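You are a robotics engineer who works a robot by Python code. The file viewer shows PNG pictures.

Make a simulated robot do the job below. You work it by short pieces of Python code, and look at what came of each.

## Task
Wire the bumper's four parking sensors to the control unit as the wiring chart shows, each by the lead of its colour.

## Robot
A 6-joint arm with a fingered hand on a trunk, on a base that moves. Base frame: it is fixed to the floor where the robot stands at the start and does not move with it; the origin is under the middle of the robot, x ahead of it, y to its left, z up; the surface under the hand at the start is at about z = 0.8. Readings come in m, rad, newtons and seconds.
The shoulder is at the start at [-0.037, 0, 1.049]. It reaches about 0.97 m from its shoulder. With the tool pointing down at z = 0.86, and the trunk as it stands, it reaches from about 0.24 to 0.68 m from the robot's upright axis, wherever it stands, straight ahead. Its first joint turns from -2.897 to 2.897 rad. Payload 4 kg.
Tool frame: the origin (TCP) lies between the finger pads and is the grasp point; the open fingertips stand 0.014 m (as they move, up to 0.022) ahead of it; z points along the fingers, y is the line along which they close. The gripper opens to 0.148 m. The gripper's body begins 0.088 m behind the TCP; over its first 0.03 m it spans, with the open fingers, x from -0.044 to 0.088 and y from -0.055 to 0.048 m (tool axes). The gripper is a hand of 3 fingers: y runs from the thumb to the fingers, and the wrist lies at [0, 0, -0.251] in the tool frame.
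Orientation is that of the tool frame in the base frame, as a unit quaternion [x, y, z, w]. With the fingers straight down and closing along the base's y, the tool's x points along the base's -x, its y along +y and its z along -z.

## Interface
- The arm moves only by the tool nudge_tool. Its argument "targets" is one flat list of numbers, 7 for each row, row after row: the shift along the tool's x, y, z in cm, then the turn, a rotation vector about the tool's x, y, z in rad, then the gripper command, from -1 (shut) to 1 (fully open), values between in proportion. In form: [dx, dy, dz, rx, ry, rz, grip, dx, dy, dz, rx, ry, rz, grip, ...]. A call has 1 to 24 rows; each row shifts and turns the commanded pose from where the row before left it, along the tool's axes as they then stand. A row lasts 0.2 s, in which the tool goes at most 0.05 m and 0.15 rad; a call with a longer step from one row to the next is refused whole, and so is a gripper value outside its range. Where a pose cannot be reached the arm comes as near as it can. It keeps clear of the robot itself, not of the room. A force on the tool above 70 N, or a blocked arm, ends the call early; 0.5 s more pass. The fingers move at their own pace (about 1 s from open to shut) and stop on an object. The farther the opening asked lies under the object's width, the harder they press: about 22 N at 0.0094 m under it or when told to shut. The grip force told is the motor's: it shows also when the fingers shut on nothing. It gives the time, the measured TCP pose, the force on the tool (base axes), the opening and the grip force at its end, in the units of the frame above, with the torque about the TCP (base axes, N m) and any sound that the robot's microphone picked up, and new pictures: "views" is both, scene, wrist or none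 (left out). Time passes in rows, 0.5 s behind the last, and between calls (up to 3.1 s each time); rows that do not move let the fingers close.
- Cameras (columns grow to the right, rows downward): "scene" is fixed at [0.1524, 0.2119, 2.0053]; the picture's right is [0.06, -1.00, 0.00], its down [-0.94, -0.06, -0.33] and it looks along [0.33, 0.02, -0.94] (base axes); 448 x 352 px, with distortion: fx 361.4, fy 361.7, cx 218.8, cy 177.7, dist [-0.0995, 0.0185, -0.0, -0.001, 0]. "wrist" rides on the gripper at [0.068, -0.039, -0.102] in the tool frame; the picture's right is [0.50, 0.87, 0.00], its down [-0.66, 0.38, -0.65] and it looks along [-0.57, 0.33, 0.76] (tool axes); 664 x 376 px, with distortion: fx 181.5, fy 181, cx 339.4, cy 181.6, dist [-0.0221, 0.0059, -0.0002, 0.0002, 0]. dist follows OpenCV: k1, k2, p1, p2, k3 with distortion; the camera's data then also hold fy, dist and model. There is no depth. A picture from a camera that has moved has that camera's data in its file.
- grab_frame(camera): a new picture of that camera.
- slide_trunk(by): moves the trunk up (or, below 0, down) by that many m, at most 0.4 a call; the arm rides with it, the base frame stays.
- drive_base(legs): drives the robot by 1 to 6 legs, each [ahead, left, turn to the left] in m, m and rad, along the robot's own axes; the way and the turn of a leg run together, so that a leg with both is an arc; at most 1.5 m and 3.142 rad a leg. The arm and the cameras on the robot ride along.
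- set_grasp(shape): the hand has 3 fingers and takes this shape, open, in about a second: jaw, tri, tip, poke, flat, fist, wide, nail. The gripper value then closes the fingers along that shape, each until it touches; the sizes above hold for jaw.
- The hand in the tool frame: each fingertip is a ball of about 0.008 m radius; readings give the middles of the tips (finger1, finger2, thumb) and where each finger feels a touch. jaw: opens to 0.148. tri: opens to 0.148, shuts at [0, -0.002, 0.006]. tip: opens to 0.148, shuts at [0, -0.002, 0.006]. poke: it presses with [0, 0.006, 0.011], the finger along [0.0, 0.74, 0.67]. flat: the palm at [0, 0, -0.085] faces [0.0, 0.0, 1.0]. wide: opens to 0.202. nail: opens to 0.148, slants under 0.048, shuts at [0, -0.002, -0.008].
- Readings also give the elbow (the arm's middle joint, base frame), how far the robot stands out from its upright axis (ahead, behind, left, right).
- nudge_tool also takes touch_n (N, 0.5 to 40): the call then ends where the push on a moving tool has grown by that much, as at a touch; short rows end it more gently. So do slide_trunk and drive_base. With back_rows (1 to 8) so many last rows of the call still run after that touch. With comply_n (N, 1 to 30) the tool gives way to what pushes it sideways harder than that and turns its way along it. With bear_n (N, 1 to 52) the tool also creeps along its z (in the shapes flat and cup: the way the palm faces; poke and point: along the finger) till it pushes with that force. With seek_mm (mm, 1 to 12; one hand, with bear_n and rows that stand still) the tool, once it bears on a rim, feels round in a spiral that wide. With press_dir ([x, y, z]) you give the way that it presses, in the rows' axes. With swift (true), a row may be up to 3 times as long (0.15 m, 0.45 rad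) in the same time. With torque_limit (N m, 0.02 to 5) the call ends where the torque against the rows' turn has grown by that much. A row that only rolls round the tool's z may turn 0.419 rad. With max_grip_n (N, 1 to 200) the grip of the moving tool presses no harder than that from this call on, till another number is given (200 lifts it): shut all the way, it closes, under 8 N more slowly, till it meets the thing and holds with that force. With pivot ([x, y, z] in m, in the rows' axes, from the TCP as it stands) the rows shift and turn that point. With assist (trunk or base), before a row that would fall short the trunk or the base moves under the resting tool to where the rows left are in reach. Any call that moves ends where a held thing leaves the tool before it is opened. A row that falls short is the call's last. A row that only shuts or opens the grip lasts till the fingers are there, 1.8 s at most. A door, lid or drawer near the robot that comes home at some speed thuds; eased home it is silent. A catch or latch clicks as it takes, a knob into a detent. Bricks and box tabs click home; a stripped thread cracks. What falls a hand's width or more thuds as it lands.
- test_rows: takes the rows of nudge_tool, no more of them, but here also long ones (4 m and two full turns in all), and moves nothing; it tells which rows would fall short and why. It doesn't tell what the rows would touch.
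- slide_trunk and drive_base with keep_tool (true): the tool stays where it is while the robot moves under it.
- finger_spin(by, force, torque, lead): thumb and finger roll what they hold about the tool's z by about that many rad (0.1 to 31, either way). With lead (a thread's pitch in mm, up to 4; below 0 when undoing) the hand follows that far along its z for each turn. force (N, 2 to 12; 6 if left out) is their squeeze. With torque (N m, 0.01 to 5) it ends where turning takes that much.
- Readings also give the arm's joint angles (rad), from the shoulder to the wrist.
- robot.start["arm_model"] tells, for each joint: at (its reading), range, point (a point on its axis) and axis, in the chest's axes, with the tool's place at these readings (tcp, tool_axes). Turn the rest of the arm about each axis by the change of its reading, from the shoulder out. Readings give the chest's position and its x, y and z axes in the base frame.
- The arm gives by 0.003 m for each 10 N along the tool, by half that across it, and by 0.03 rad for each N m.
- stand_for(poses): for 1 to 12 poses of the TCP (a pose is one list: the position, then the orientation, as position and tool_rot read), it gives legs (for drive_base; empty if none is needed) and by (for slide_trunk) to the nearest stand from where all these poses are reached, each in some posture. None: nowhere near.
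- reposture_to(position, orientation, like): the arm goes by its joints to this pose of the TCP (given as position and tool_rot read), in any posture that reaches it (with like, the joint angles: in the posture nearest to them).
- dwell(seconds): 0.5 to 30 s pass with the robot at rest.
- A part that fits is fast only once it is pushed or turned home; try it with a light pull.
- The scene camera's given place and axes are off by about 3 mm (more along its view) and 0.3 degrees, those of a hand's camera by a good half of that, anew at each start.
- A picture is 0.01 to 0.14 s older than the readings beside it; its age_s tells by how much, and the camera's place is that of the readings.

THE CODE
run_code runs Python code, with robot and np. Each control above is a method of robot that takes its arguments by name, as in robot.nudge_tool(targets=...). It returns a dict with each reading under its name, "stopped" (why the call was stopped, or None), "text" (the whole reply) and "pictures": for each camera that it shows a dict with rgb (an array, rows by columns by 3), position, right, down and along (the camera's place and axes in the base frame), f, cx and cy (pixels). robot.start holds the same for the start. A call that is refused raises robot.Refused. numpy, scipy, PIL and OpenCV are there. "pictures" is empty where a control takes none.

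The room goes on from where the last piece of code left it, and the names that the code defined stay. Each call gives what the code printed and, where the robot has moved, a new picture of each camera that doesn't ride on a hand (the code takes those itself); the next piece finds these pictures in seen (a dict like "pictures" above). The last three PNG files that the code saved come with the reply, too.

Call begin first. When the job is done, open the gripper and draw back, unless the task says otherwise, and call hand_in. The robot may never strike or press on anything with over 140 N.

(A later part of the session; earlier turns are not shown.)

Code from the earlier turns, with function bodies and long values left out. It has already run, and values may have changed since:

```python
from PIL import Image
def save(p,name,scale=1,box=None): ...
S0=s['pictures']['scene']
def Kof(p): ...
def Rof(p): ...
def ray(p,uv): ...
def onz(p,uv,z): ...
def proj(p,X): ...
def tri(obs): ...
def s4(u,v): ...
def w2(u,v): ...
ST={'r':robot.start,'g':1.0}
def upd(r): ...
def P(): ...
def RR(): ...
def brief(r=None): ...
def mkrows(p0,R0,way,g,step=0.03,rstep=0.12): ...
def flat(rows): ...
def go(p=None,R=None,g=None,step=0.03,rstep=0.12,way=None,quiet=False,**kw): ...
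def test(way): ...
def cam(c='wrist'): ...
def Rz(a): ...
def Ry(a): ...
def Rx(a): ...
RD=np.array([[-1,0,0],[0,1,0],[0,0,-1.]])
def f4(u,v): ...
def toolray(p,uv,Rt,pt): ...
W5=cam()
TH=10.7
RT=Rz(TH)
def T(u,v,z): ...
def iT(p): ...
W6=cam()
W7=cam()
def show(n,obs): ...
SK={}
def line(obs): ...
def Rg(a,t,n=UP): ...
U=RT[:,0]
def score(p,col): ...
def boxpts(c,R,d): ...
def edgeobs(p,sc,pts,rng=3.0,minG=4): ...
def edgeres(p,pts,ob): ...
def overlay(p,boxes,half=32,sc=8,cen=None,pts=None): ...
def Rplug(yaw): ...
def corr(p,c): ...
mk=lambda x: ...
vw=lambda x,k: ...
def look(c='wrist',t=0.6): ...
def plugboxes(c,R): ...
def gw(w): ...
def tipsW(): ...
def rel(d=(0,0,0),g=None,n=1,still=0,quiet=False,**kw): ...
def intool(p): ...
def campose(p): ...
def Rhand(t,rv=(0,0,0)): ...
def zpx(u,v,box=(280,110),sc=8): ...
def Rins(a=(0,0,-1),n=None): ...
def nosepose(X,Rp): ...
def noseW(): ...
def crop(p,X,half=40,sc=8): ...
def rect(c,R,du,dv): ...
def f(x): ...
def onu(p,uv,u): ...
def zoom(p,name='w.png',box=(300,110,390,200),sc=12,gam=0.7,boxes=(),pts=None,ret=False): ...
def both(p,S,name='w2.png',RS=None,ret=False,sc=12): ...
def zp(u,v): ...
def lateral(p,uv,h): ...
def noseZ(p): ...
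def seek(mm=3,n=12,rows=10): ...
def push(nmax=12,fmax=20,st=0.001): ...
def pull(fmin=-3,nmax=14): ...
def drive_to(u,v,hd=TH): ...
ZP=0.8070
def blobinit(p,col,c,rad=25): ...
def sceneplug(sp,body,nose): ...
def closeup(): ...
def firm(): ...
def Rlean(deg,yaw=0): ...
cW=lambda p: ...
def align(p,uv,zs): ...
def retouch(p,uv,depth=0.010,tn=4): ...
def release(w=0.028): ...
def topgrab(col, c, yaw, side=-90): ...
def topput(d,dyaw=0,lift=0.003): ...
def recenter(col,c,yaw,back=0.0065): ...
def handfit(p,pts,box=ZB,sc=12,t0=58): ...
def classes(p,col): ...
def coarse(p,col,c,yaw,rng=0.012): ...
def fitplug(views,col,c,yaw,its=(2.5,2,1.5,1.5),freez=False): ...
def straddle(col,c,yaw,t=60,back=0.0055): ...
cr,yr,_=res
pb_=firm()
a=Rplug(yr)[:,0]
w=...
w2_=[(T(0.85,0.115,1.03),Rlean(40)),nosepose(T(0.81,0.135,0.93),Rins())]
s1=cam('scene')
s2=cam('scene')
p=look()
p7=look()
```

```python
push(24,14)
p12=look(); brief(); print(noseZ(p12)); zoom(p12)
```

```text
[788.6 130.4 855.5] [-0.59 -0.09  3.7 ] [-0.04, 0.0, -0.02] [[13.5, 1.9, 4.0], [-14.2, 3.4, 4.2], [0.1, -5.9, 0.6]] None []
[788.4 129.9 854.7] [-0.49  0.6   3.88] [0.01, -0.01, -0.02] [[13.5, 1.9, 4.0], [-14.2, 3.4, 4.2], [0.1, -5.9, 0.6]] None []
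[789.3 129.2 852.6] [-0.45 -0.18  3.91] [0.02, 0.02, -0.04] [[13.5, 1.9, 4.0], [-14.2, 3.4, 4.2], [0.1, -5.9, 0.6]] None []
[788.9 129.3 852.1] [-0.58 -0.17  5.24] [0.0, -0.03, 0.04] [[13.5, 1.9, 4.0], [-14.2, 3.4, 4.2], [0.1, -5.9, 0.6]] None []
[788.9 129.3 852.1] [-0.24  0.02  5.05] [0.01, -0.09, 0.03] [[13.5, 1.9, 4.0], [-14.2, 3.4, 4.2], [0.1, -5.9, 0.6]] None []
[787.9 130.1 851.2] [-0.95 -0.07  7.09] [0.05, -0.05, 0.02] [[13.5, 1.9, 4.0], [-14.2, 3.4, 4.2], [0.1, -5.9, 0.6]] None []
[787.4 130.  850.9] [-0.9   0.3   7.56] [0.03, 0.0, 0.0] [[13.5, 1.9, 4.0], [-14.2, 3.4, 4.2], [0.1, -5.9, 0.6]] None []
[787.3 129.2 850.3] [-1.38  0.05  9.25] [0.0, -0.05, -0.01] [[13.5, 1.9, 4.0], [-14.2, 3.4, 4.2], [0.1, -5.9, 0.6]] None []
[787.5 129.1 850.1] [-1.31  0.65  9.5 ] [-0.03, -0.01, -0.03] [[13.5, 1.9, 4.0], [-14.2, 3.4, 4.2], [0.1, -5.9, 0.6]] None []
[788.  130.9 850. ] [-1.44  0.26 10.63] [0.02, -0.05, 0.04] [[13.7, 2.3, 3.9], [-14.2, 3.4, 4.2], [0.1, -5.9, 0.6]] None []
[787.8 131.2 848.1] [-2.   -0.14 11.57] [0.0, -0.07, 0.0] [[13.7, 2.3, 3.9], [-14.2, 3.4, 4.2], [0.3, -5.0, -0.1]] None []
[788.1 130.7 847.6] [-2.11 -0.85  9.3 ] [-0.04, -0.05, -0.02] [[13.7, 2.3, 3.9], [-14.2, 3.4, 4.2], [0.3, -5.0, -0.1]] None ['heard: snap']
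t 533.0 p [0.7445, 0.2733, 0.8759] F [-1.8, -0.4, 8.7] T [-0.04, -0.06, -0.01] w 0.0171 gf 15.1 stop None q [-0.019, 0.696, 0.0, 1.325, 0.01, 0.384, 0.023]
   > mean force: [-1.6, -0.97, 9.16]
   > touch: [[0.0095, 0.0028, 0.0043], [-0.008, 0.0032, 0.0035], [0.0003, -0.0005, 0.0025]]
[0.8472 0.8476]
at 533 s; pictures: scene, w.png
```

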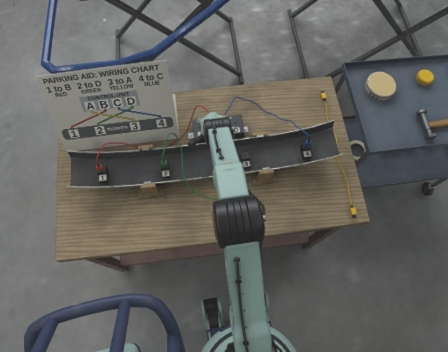

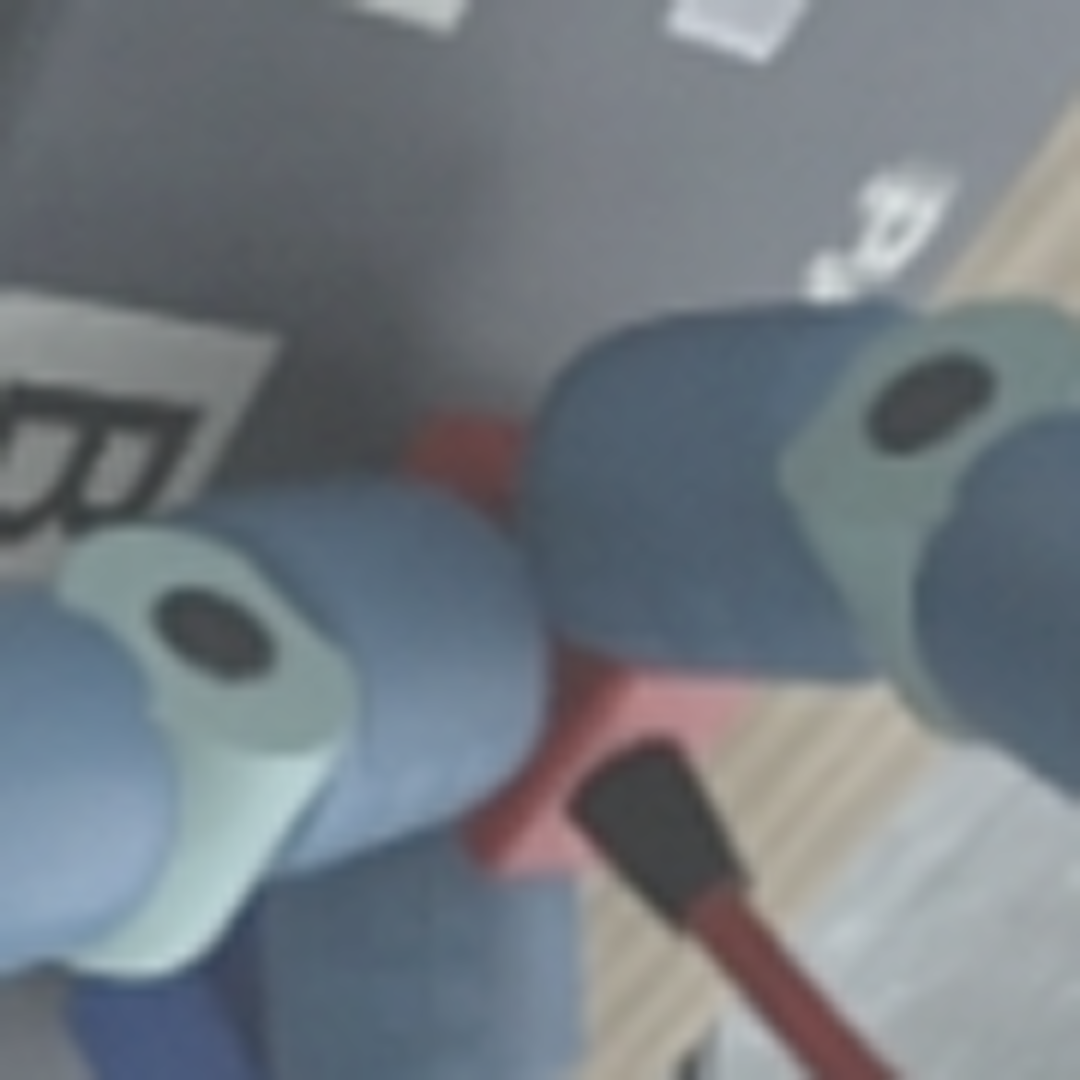

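```python
push(1,15); pull(-2.5,12)
release(0.025)
p15=look(); save(p15,'w2.png',2)
cy,yy=sceneplug(S0,s4(1294,645),s4(1298,668)); print(iT(cy),yy-TH)
w=[(T(0.56,0.08,1.04),Rlean(15)),(T(0.46,-0.18,1.0),Rlean(0,60)),(cy+[0,0,0.08],RT@RD)]
print(test(w)); go(way=w,g=gw(0.06))
p=look(); save(p,'w.png',2)
```

```text
[787.3 130.  845.4] [-1.34 -0.13  9.85] [-0.04, -0.01, -0.01] [[13.7, 2.3, 3.9], [-14.2, 3.4, 4.2], [0.3, -5.0, -0.1]] None []
[787.4 129.9 845.5] [-2.2   0.23  8.18] None []
[787.3 129.9 845.7] [-2.2   0.29  6.79] None []
[787.4 129.9 845.9] [-1.61  0.49  4.5 ] None []
[786.9 129.9 846.8] [ 0.07 -0.12  3.39] None []
[786.9 130.8 846.7] [-1.67  0.2   1.36] None []
[787.9 131.2 847.7] [-2.14 -0.89  0.28] None []
[788.2 131.1 848.1] [-2.61  0.16 -1.39] None []
[788.1 130.1 849.1] [-1.21  0.09 -2.5 ] None []
[788.2 130.1 849.5] [-1.15  0.11 -4.6 ] None []
t 548.1 p [0.686, 0.2598, 0.9472] F [0.1, -0.2, 0.1] T [0.01, 0.0, 0.0] w 0.0254 gf 0.1 stop None q [-0.017, 0.443, 0.0, 1.569, 0.017, 0.396, 0.016]
   > joints allow a turn about the tool's z of: [2.967, -2.967]
   tips [[0.0177, 0.0098, 0.0063], [-0.0182, 0.0104, 0.0065], [-0.0007, -0.021, 0.0057]]
[ 0.4254 -0.3168  0.807 ] -184.03612014697578
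every row is in reach
fingertips at the last pose, as now bent (base frame): [[0.456, -0.224, 0.884], [0.491, -0.218, 0.884], [0.479, -0.252, 0.884]]
t 554.0 p [0.4757, -0.2284, 0.8907] F [0.8, 0.0, -0.4] T [0.01, 0.02, -0.03] w 0.0593 gf 0.0 stop None q [0.864, 0.599, 0.0, 1.459, 0.161, 0.979, -2.525]
   > joints allow a turn about the tool's z of: [5.411, -0.349]
   err mm [-1.1  4.   3.7] deg [0.19 0.48 0.21]
at 555 s; pictures: scene, w2.png, w.png
```

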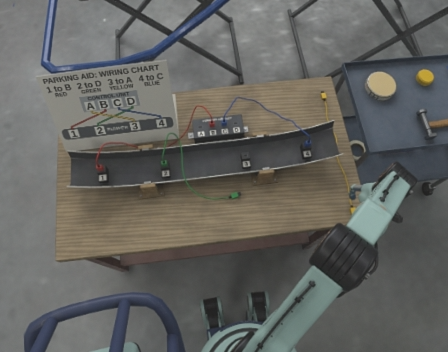

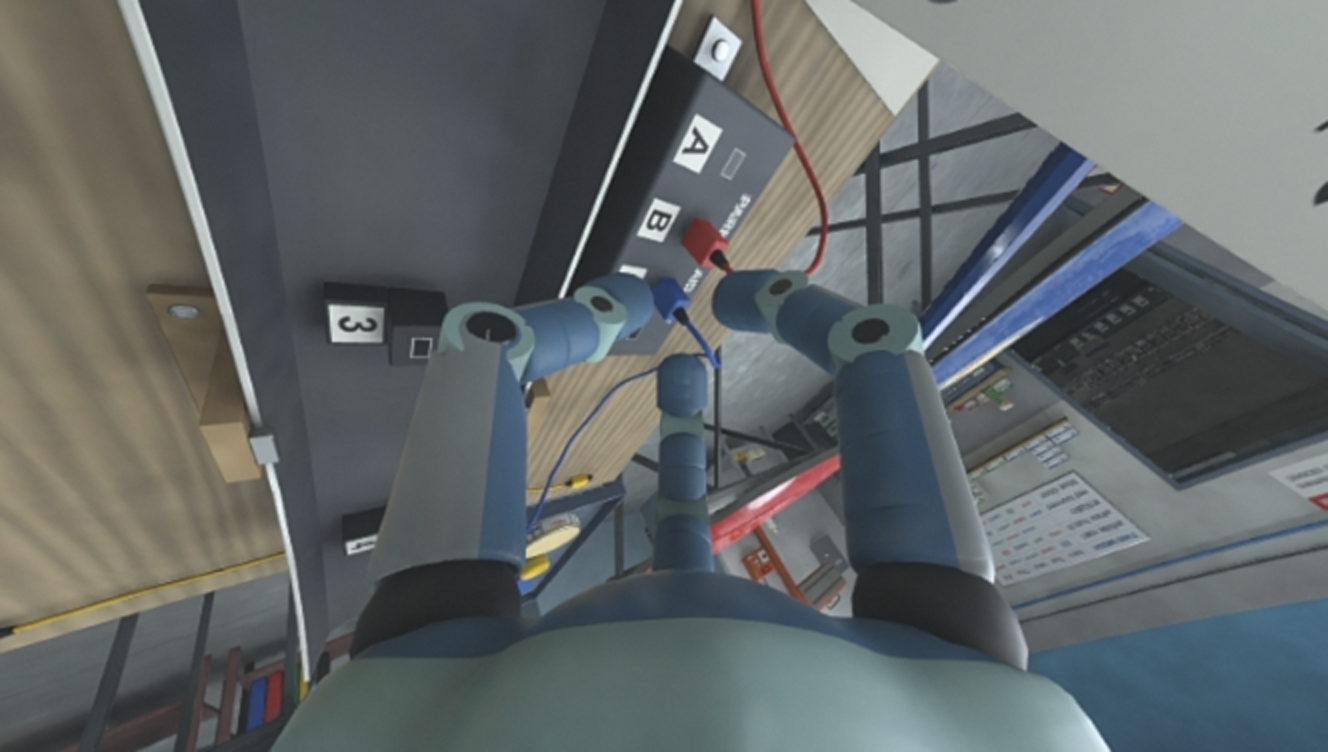

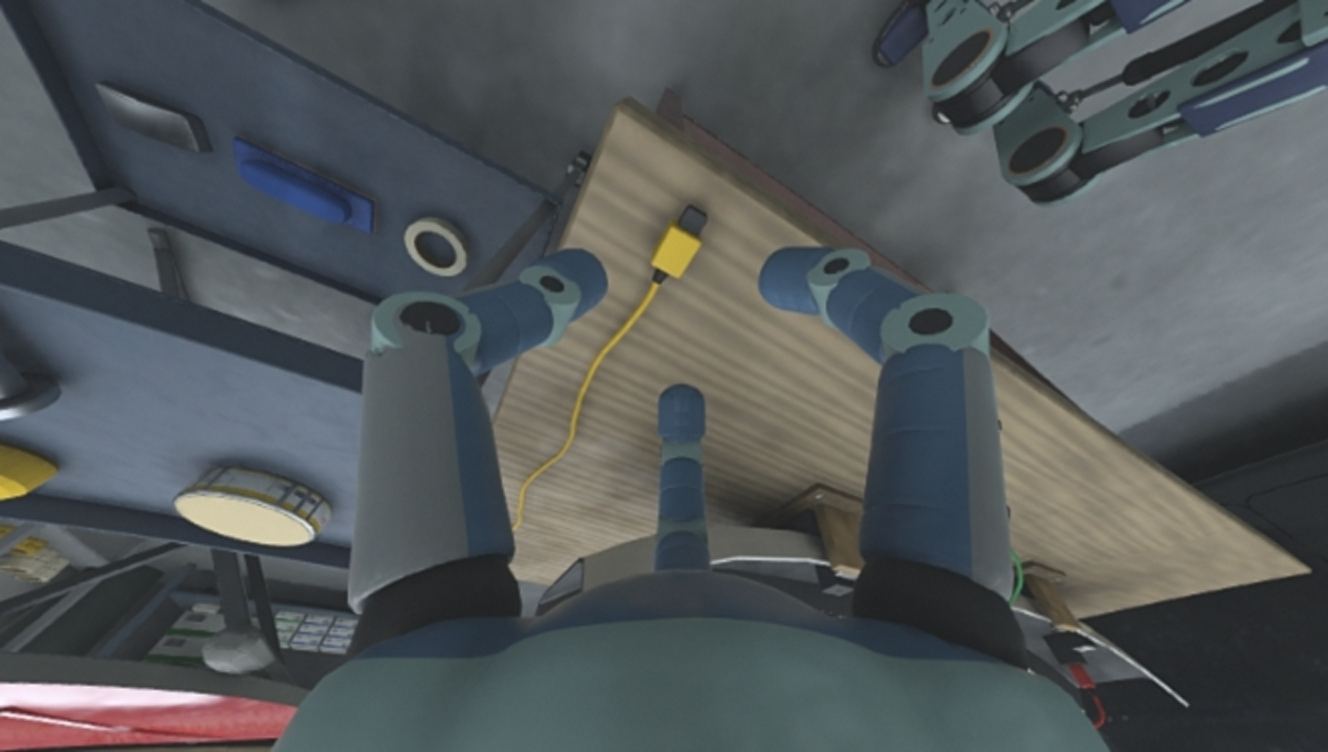

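```python
cy=onz(p,w2(677,251),ZP+0.002); cy[2]=ZP
cy,yy=fitplug([p],'yellow',cy,yy); cy,yy=fitplug([p],'yellow',cy,yy)
Image.fromarray(overlay(p,plugboxes(cy,Rplug(yy)),half=40,sc=8)).save('w2.png')
res=topgrab('yellow',cy,yy)
```

```text
plug [ 0.4279 -0.3155  0.807 ] yaw(table) -179.6 n 47 rms 0.29
plug [ 0.4279 -0.3155  0.807 ] yaw(table) -179.2 n 47 rms 0.23
plug [ 0.4281 -0.3138  0.807 ] yaw(table) -178.6 n 55 rms 0.33
plug [ 0.4271 -0.3144  0.807 ] yaw(table) -178.8 n 56 rms 0.3
[0.809  0.8099 0.8094]
t 563.6 p [0.4773, -0.2262, 0.8178] F [-0.3, -0.3, -0.4] T [-0.03, 0.01, -0.01] w 0.0232 gf 4.7 stop None q [0.845, 0.705, 0.0, 1.499, 0.185, 0.826, -2.555]
   > mean force: [0.07, -0.16, 0.43]
   > touch: [[0.0125, 0.0051, 0.0068], [-0.0115, 0.0059, 0.0055], [-0.0002, -0.0134, 0.0044]]
   > joints allow a turn about the tool's z of: [5.585, -0.349]
   tips [[0.0168, 0.0097, 0.0049], [-0.0162, 0.01, 0.0054], [0.0, -0.0186, 0.0051]]
at 564 s; pictures: scene, w2.png, w.png
```

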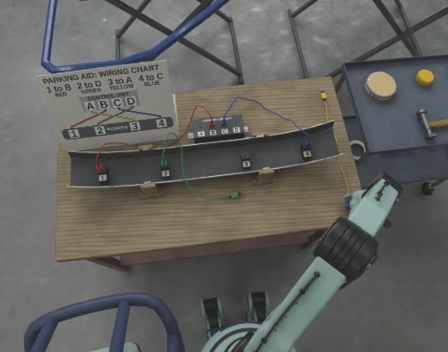

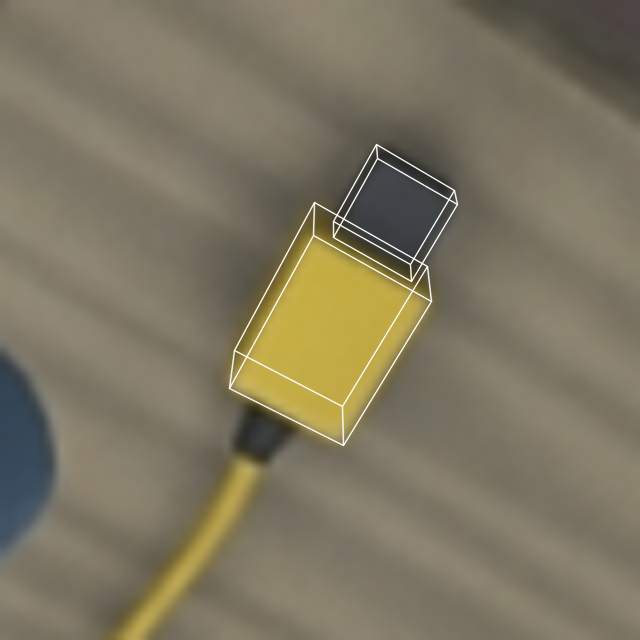

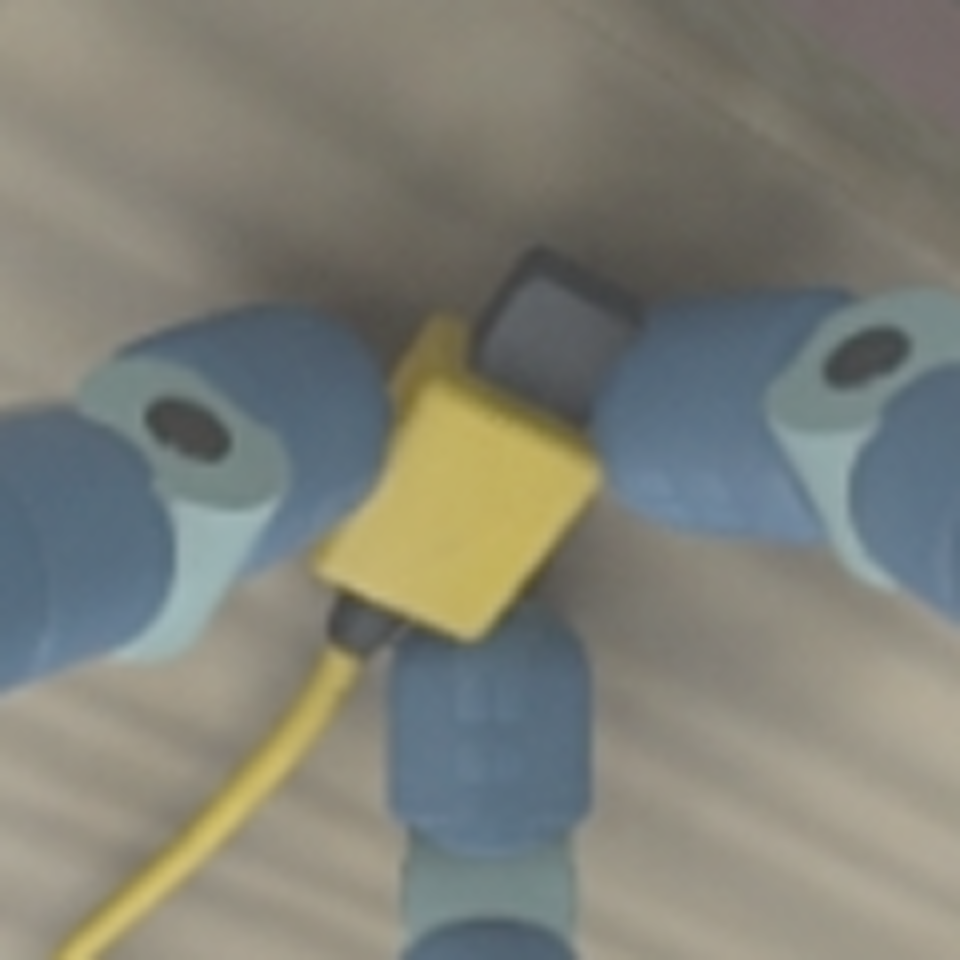

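```python
rel(g=gw(0.014),still=2,max_grip_n=9,quiet=True)
rel([0,0,0.006],n=2,quiet=True)
z0=P()[2]
w=[(T(0.415,-0.28,z0),RT@Rz(-20)@RD),(T(0.415,-0.20,z0),RT@Rz(-50)@RD),(T(0.42,-0.08,z0),RT@Rz(-70)@RD)]
print(test(w))
go(way=w,step=0.008,rstep=0.06)
s=cam('scene'); save(s,'s.png',4,(170,70,390,260))
```

```text
every row is in reach
fingertips at the last pose, as now bent (base frame): [[0.426, 0.018, 0.815], [0.443, -0.01, 0.815], [0.412, -0.01, 0.815]]
t 573.2 p [0.4261, -0.0002, 0.8214] F [1.0, -0.1, -0.3] T [0.01, 0.0, 0.02] w 0.022 gf 6.4 stop None q [0.485, 0.374, 0.0, 2.086, 0.162, 0.524, -0.97]
   > touch: [[0.0129, 0.0052, 0.0063], [-0.0107, 0.0047, 0.0056], [0.0, -0.0128, 0.0055]]
   > joints allow a turn about the tool's z of: [4.014, -1.92]
   err mm [-1.5  0.4 -0.4] deg [-0.06 -0.1   0.22]
at 573 s; pictures: scene, s.png
```

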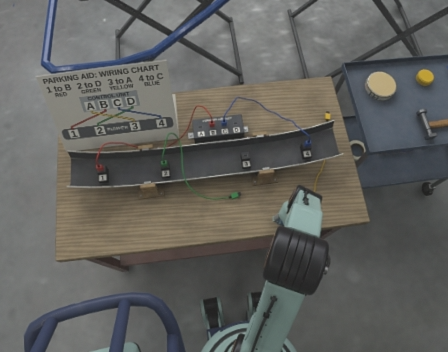

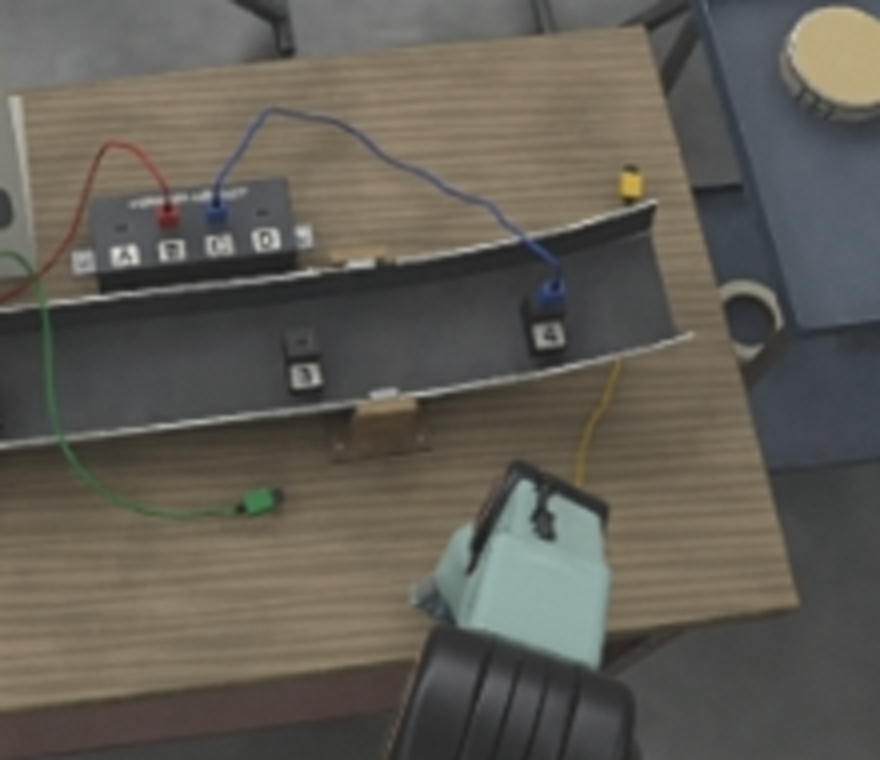

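```python
w=[(T(0.415,0.04,z0),RT@Rz(-75)@RD)]
go(way=w,step=0.008,rstep=0.06,touch_n=3.5); s1=cam('scene')
w=[(T(0.42,0.16,z0),RT@Rz(-80)@RD)]
print(test(w))
go(way=w,step=0.008,rstep=0.06,touch_n=3.5); s2=cam('scene')
save(np.hstack([s1['rgb'][90:260,190:380],s2['rgb'][90:260,190:380]]),'s.png',4); p=look(); save(p,'w.png',2)
```

```text
t 578.3 p [0.4013, 0.1156, 0.8219] F [-1.0, 0.2, -0.3] T [-0.04, -0.01, -0.02] w 0.022 gf 6.5 stop None q [0.208, 0.29, 0.0, 2.225, 0.093, 0.456, -0.552]
   > touch: [[0.0134, 0.005, 0.007], [-0.011, 0.0067, 0.006], [0.0003, -0.0125, 0.006]]
   > joints allow a turn about the tool's z of: [3.491, -2.443]
   err mm [ 0.9 -0.8  0.1] deg [0.28 0.23 0.03]
every row is in reach
fingertips at the last pose, as now bent (base frame): [[0.386, 0.254, 0.814], [0.398, 0.224, 0.815], [0.367, 0.229, 0.815]]
t 583.6 p [0.3829, 0.2353, 0.8215] F [0.3, -0.3, -0.4] T [0.0, 0.03, -0.03] w 0.0223 gf 6.6 stop None q [-0.122, 0.284, 0.0, 2.234, -0.065, 0.442, 0.003]
   > touch: [[0.0131, 0.0053, 0.006], [-0.0109, 0.0057, 0.0054], [-0.0005, -0.0127, 0.0047]]
   > joints allow a turn about the tool's z of: [2.967, -2.967]
   err mm [-0.1  0.1 -0.3] deg [-0.26 -0.38 -0.02]
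at 584 s; pictures: scene, s.png, w.png
```

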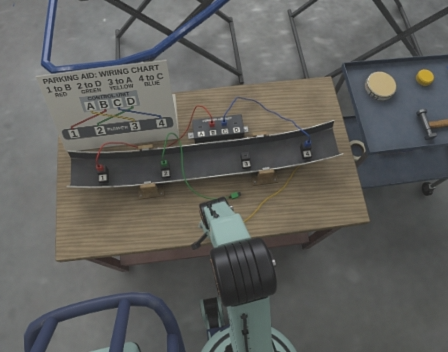

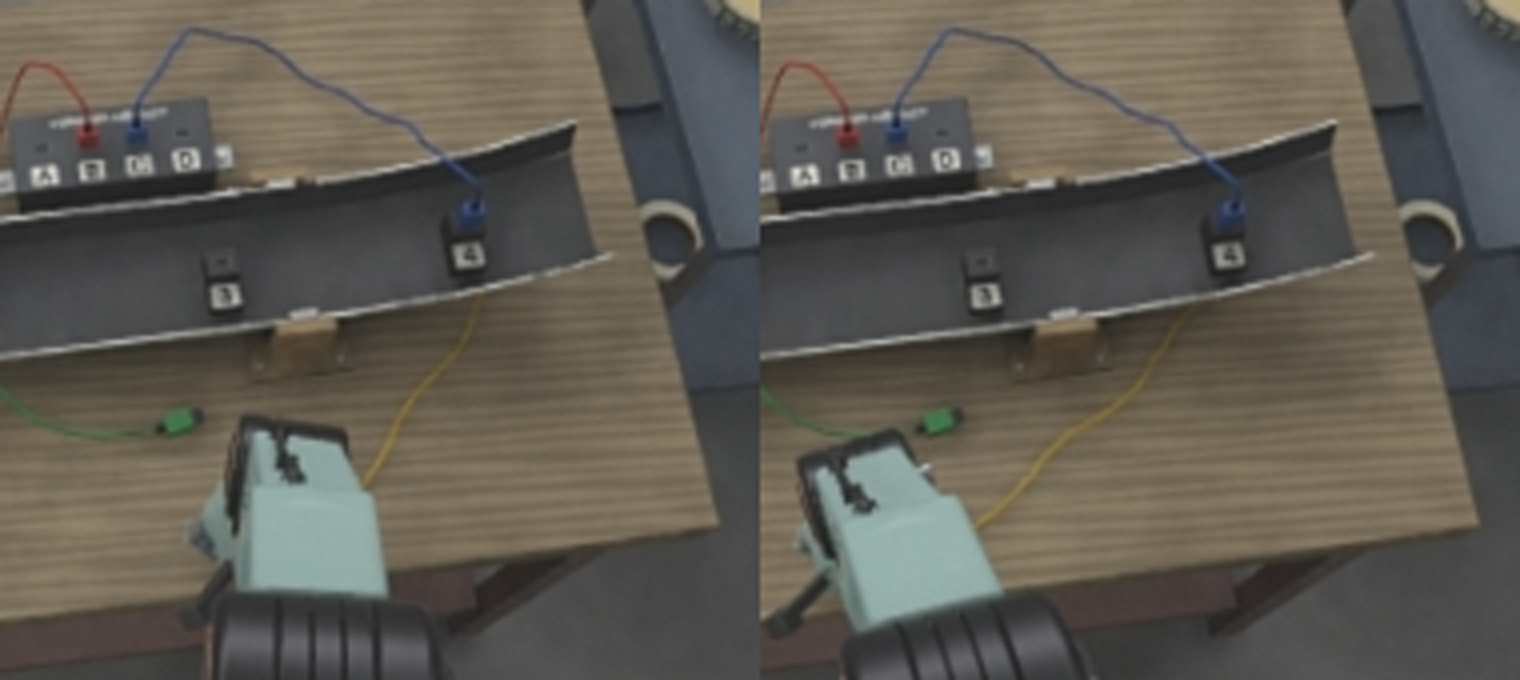

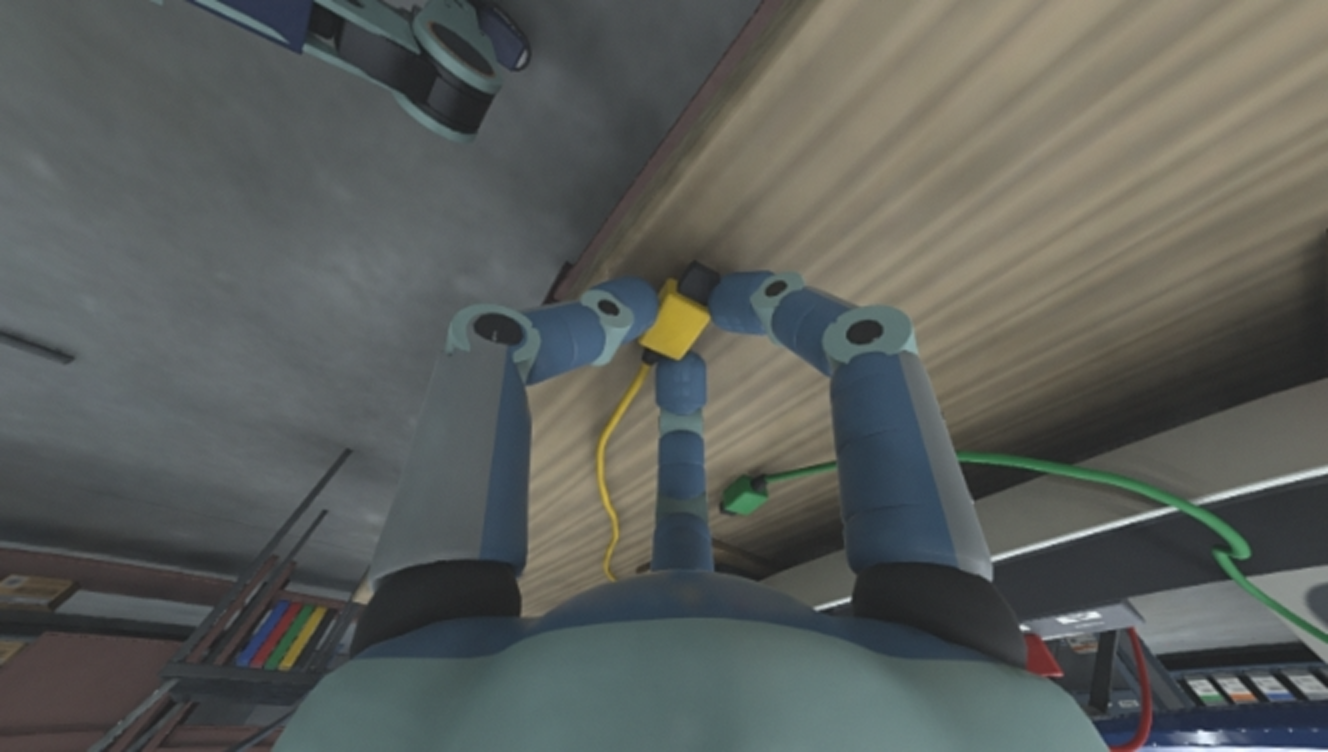

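```python
go(T(0.415,0.28,z0),RT@Rz(-85)@RD,step=0.008,rstep=0.06,touch_n=3.5); s1=cam('scene')
save(s1['rgb'][110:260,150:380],'s.png',4)
```

```text
t 589.4 p [0.3565, 0.3531, 0.8206] F [-0.1, 0.3, 0.0] T [0.0, -0.02, -0.03] w 0.0224 gf 6.5 stop None q [-0.421, 0.347, 0.0, 2.136, -0.157, 0.504, 0.464]
   > touch: [[0.0128, 0.0048, 0.0062], [-0.0107, 0.0059, 0.0063], [-0.0003, -0.012, 0.0051]]
   > joints allow a turn about the tool's z of: [2.443, -3.491]
   err mm [ 0.7  0.9 -1.2] deg [-0.27  0.21 -0.26]
at 589 s; pictures: scene, s.png
```

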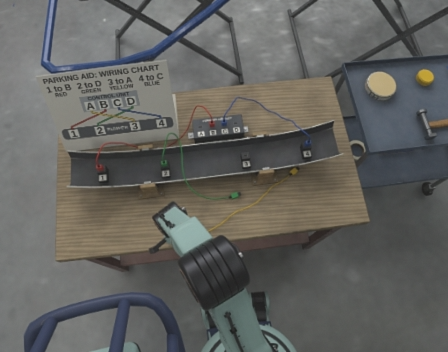

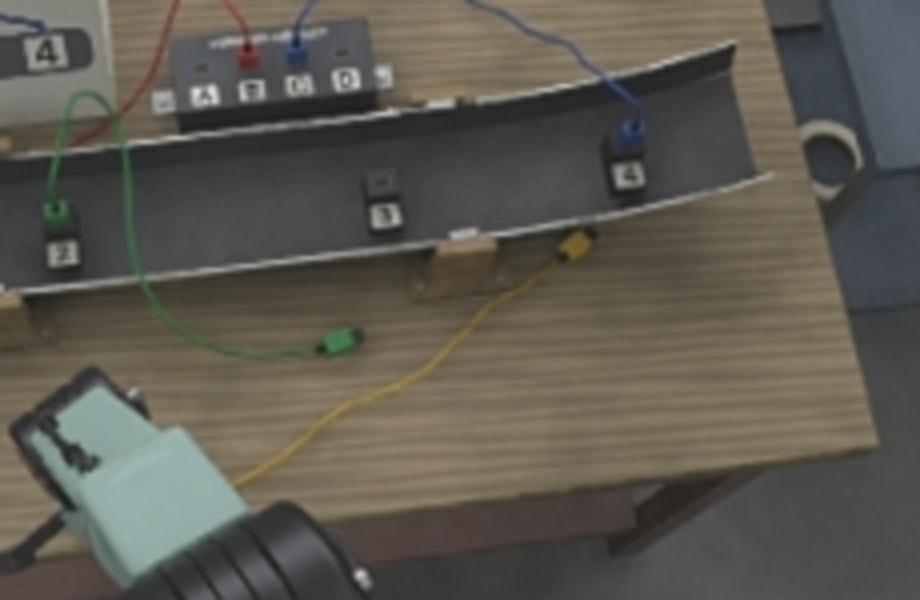

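```python
go(T(0.425,0.39,z0),RT@Rz(-88)@RD,step=0.008,rstep=0.06,touch_n=3.5)
rel([0,0,-0.010],n=8,touch_n=2.5,quiet=True)
rel([0,0,0.0005],g=gw(0.05),still=3,quiet=True)
rel([0,0,0.08],n=3,quiet=True)
go(T(0.40,0.45,1.0),RT@Rz(-88)@RD,quiet=True)
s=look('scene'); save(s,'s.png',4,(30,50,390,280))
```

```text
t 594.3 p [0.3442, 0.4598, 0.8224] F [-0.7, 0.7, 0.1] T [0.01, -0.01, 0.03] w 0.0224 gf 6.8 stop None q [-0.627, 0.461, 0.0, 1.929, -0.18, 0.614, 0.723]
   > touch: [[0.0132, 0.005, 0.0056], [-0.0106, 0.0058, 0.0062], [0.0004, -0.0115, 0.0052]]
   > joints allow a turn about the tool's z of: [2.269, -3.665]
   err mm [-1.  -2.3  0.6] deg [0.07 0.09 0.37]
at 602 s; pictures: scene, s.png
```

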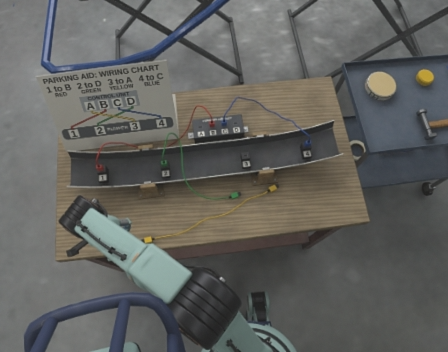

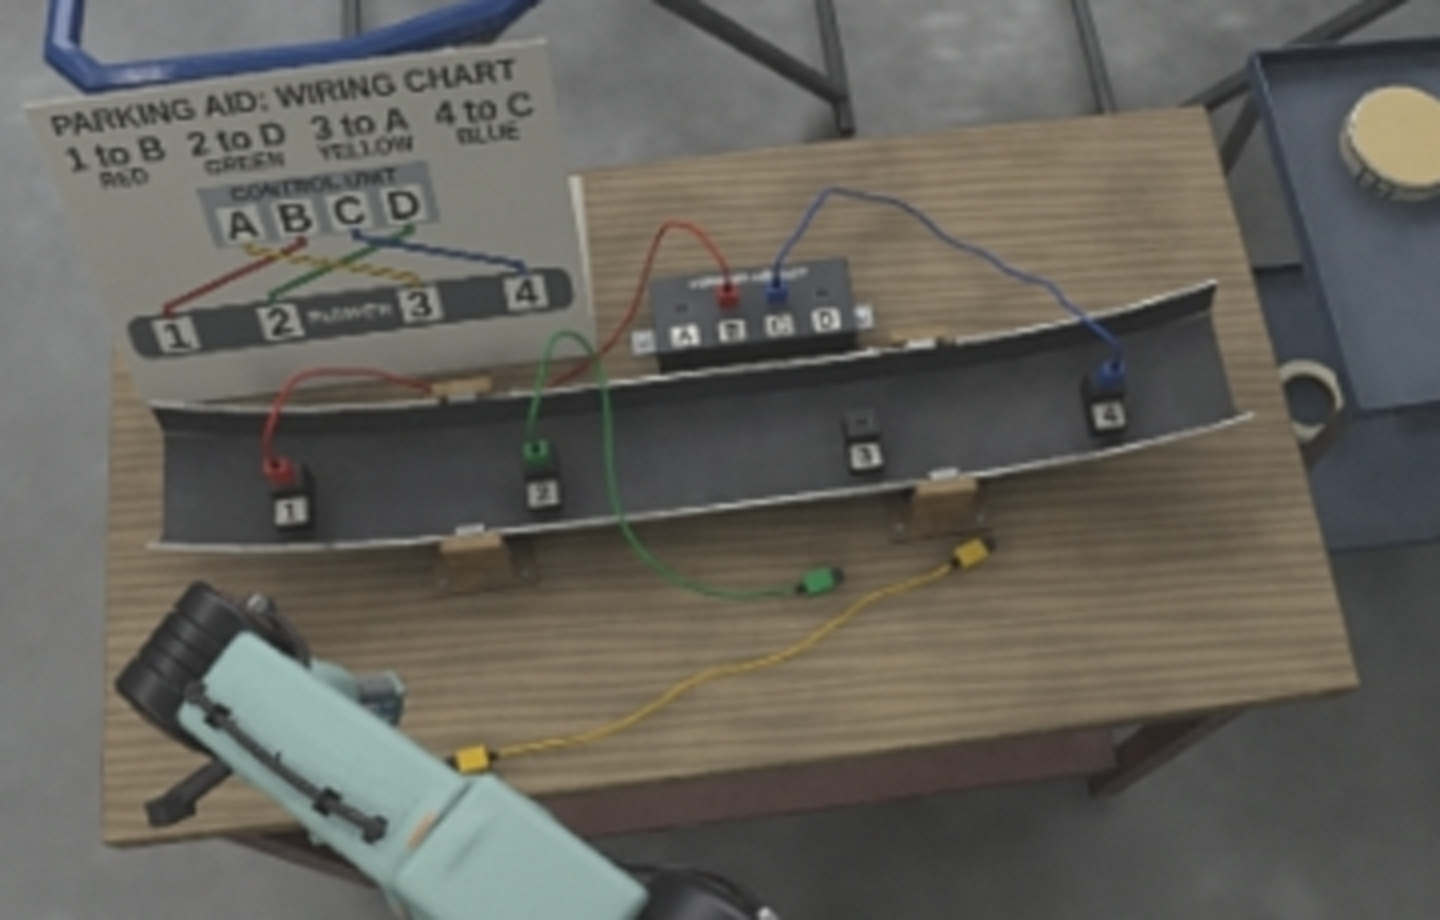

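```python
cy,yy=sceneplug(s,s4(971,553),s4(993,542));print(iT(cy),yy-TH)
a=Rplug(yy)[:,0]
w=[(T(0.46,0.15,1.0),Rlean(0,40)),(cy+[0,0,0.15],Rg(a,15)),(cy+[0,0,0.055]-0.015*a-0.01*U,Rg(a,35))]
print(test(w)); go(way=w,g=gw(0.06))
p=look(); cy=blobinit(p,'yellow',cy); cy,yy=fitplug([p],'yellow',cy,yy); cy,yy=fitplug([p],'yellow',cy,yy)
Image.fromarray(overlay(p,plugboxes(cy,Rplug(yy)),half=50,sc=8)).save('w2.png'); save(p,'w.png',2)
```

```text
[ 0.5433 -0.0531  0.807 ] -70.36850051162418
every row is in reach
fingertips at the last pose, as now bent (base frame): [[0.496, 0.054, 0.849], [0.547, 0.084, 0.849], [0.542, 0.034, 0.878]]
t 607.6 p [0.5258, 0.0612, 0.8643] F [0.2, -0.3, 0.2] T [0.01, 0.01, -0.04] w 0.0586 gf 0.0 stop None q [0.042, 0.384, 0.0, 2.039, -1.157, 0.618, -0.951]
   > joints allow a turn about the tool's z of: [3.84, -1.92]
   err mm [-0.5  1.5  2.3] deg [-0.15 -0.25 -0.12]
no blob
plug [ 0.5455 -0.0528  0.807 ] yaw(table) -69.6 n 53 rms 0.28
plug [ 0.5455 -0.0528  0.807 ] yaw(table) -69.5 n 53 rms 0.27
at 608 s; pictures: scene, w2.png, w.png
```

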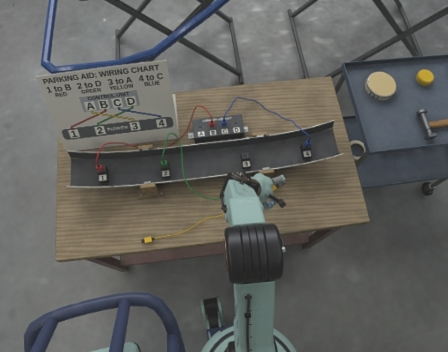

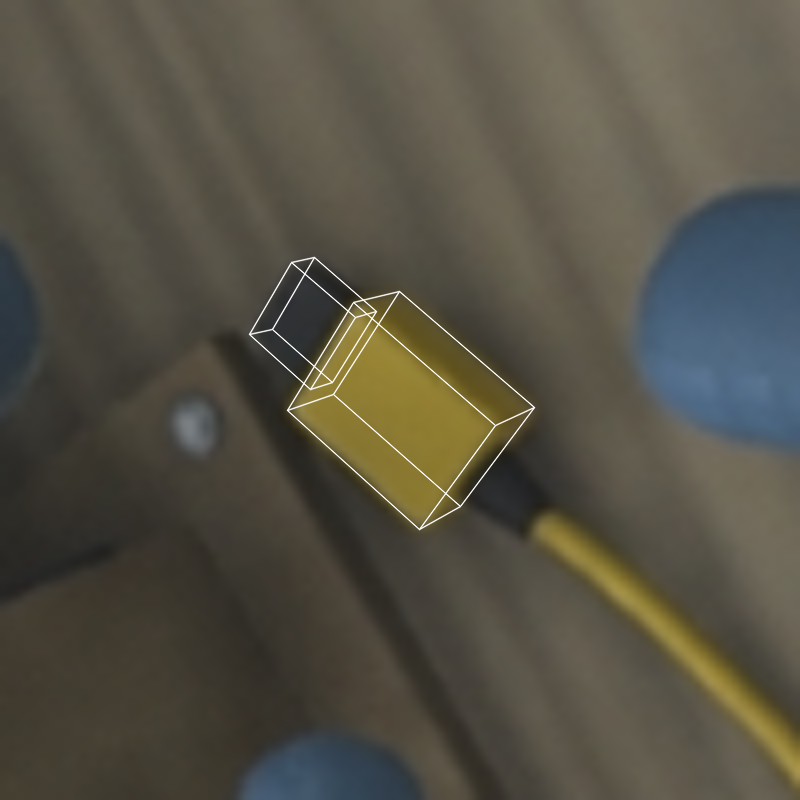

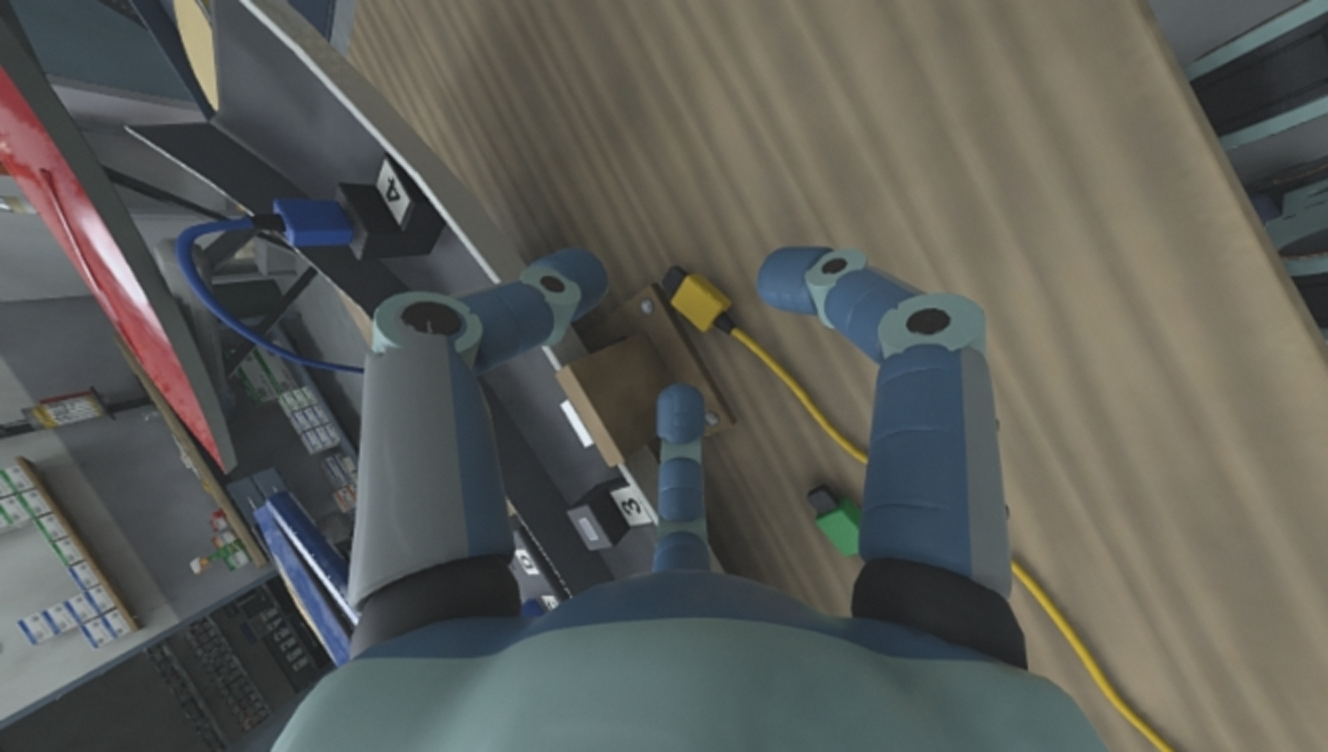

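```python
show('plate corner',[(p,w2(653,287)),(cW(W6),w2(427,107))])
show('plate corner2',[(p,w2(731,425)),(cW(W6),w2(575,105))])
show('screw',[(p,w2(647,306)),(cW(W6),w2(443,123))])
show('post top',[(p,w2(558,377)),(cW(W6),w2(417,163))])
show('post top2',[(p,w2(612,467)),(cW(W6),w2(516,160))])
print(iT(onz(p,w2(845,528),0.811)))
```

```text
plate corner [ 0.5665 -0.074   0.8065] [[np.float64(-0.7), np.float64(-0.3)], [np.float64(0.5), np.float64(-0.4)]]
plate corner2 [0.568  0.0139 0.8041] [[np.float64(0.8), np.float64(0.3)], [np.float64(-0.5), np.float64(0.6)]]
screw [ 0.5748 -0.0671  0.8083] [[np.float64(-0.4), np.float64(-0.2)], [np.float64(0.3), np.float64(-0.2)]]
post top [ 0.5843 -0.0519  0.8739] [[np.float64(0.7), np.float64(0.3)], [np.float64(-0.6), np.float64(0.3)]]
post top2 [ 0.5855 -0.0055  0.8712] [[np.float64(3.0), np.float64(1.1)], [np.float64(-2.2), np.float64(1.7)]]
[0.5362 0.08   0.811 ]
at 608 s; pictures: none, as the robot has not moved
```

```python
a=Rplug(yy)[:,0]; R1=Rg(a,40); f2=np.array(ST['r']['fingertips'][1]); print(f2)
xw=R1[:,0]; print(iT(xw))
st=cy-0.003*a-xw*0.020; st[2]=0.8135; print(iT(st))
go(st-R1@f2+[0,0,0.02],R1,step=0.01,quiet=True,touch_n=4)
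p=look(); cy,yy=fitplug([p],'yellow',cy,yy); cp,cR=campose(p); st=cy-0.003*a-xw*0.020; st[2]=0.8135
d=st-(cp+cR@f2); print(iT(d))
rel(d*[1,1,0],quiet=True); rel(d*[0,0,1],n=8,touch_n=3); print(iT(tipsW()[1]))
rel(xw*0.045,n=12,still=1,touch_n=5)
rel(-xw*0.004+[0,0,0.03],n=3,quiet=True)
cy=cy+xw*0.04
go(cy+[0,0,0.05]-0.008*a,Rg(a,35),quiet=True)
p=look(); cy,yy=fitplug([p],'yellow',cy,yy-8); cy,yy=fitplug([p],'yellow',cy,yy); cy,yy=fitplug([p],'yellow',cy,yy)
Image.fromarray(overlay(p,plugboxes(cy,Rplug(yy)),half=50,sc=8)).save('w.png')
```

```text
[-0.0327  0.0187  0.006 ]
[-0.9366 -0.3503 -0.    ]
[ 0.5632 -0.043   0.8135]
plug [ 0.5457 -0.0529  0.807 ] yaw(table) -69.6 n 55 rms 0.12
[ 0.0007  0.0006 -0.0197]
t 613.5 p [0.5391, 0.0366, 0.8322] F [-1.3, -0.2, 1.2] T [0.05, 0.01, -0.02] w 0.0577 gf 0.1 stop stopped in row 8: the force on the tool changed by as much as was asked; the commanded pose now lies on the row's line, as far along as the tool got q [0.068, 0.489, 0.0, 2.028, -1.407, 0.621, -0.73]
   > touch: [-, [-0.0344, 0.0243, 0.0095], -]
   > joints allow a turn about the tool's z of: [3.665, -2.269]
   > stopped in row 8: the force on the tool changed by as much as was asked; the commanded pose now lies on the row's line, as far along as the tool got
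   tips [[0.0329, 0.0194, 0.0057], [-0.0321, 0.018, 0.0058], [-0.0004, -0.038, 0.0062]]
[ 0.5631 -0.0435  0.8162]
t 616.3 p [0.5016, 0.0137, 0.8317] F [0.6, -0.1, -0.1] T [-0.03, -0.05, 0.02] w 0.0585 gf 0.0 stop None q [0.113, 0.435, 0.0, 2.164, -1.56, 0.59, -0.59]
   > joints allow a turn about the tool's z of: [3.491, -2.443]
   tips [[0.0329, 0.0194, 0.0057], [-0.033, 0.0193, 0.0063], [-0.0004, -0.038, 0.0062]]
plug [ 0.5057 -0.0608  0.807 ] yaw(table) -85.4 n 49 rms 0.3
plug [ 0.5057 -0.0608  0.807 ] yaw(table) -85.6 n 49 rms 0.1
plug [ 0.5057 -0.0608  0.807 ] yaw(table) -85.6 n 49 rms 0.1
at 619 s; pictures: scene, w.png
```

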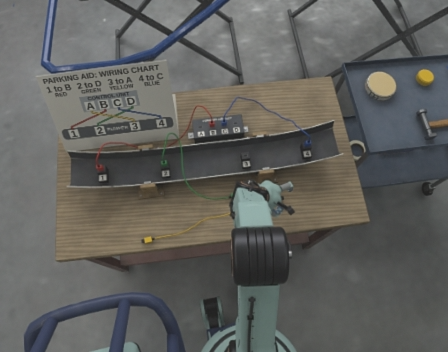

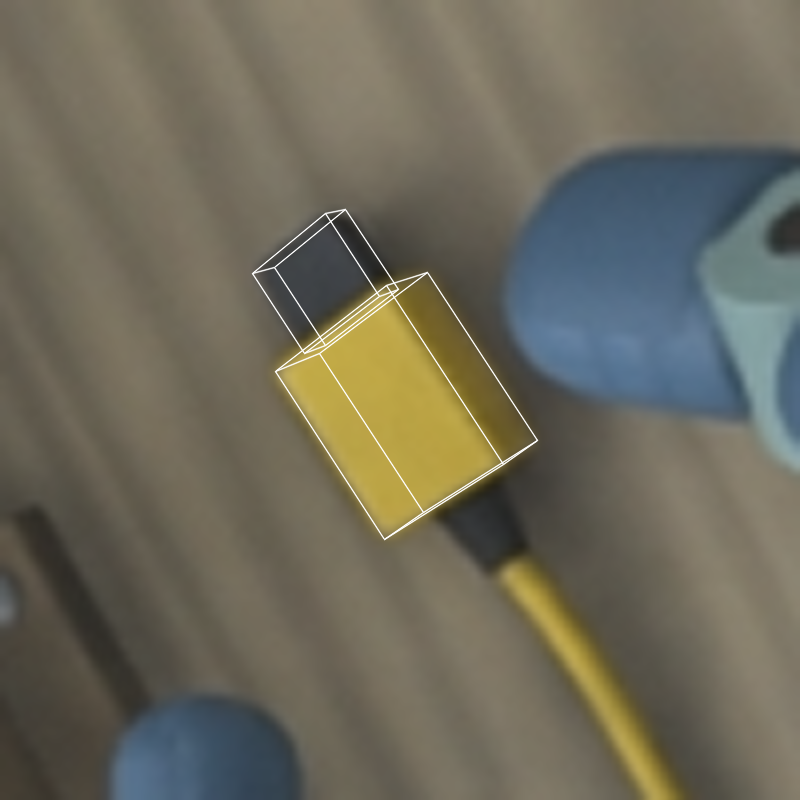

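```python
res=straddle('yellow',cy,yy); print(res)
```

```text
plug [ 0.5072 -0.0608  0.807 ] yaw(table) -85.0 n 35 rms 0.26
correction [ -0.3799   0.09   -13.5304]
t 625.5 p [0.5071, 0.0401, 0.8216] F [-0.6, 0.1, 3.4] T [-0.01, 0.0, -0.01] w 0.0328 gf 0.1 stop stopped in row 10: the force on the tool changed by as much as was asked; the commanded pose now lies on the row's line, as far along as the tool got q [-0.096, 0.684, 0.0, 1.96, -1.384, 1.091, -0.358]
   > touch: [[0.024, 0.0184, 0.0101], [-0.0239, 0.0181, 0.0109], -]
   > joints allow a turn about the tool's z of: [3.316, -2.618]
   > stopped in row 10: the force on the tool changed by as much as was asked; the commanded pose now lies on the row's line, as far along as the tool got
[0.81   0.8093 0.8404]
plug [ 0.5066 -0.0602  0.807 ] yaw(table) -85.9 n 30 rms 0.16
tips in plug frame [[ -5.5 -21.3   0.9]
 [ -5.5  20.6   0.7]
 [ 13.2  -1.   33.1]]
(array([0.509 , 0.0349, 0.807 ]), np.float64(-75.17707622150165), array([0.0001, 0.001 , 0.    ]))
at 626 s; pictures: scene, w.png
```

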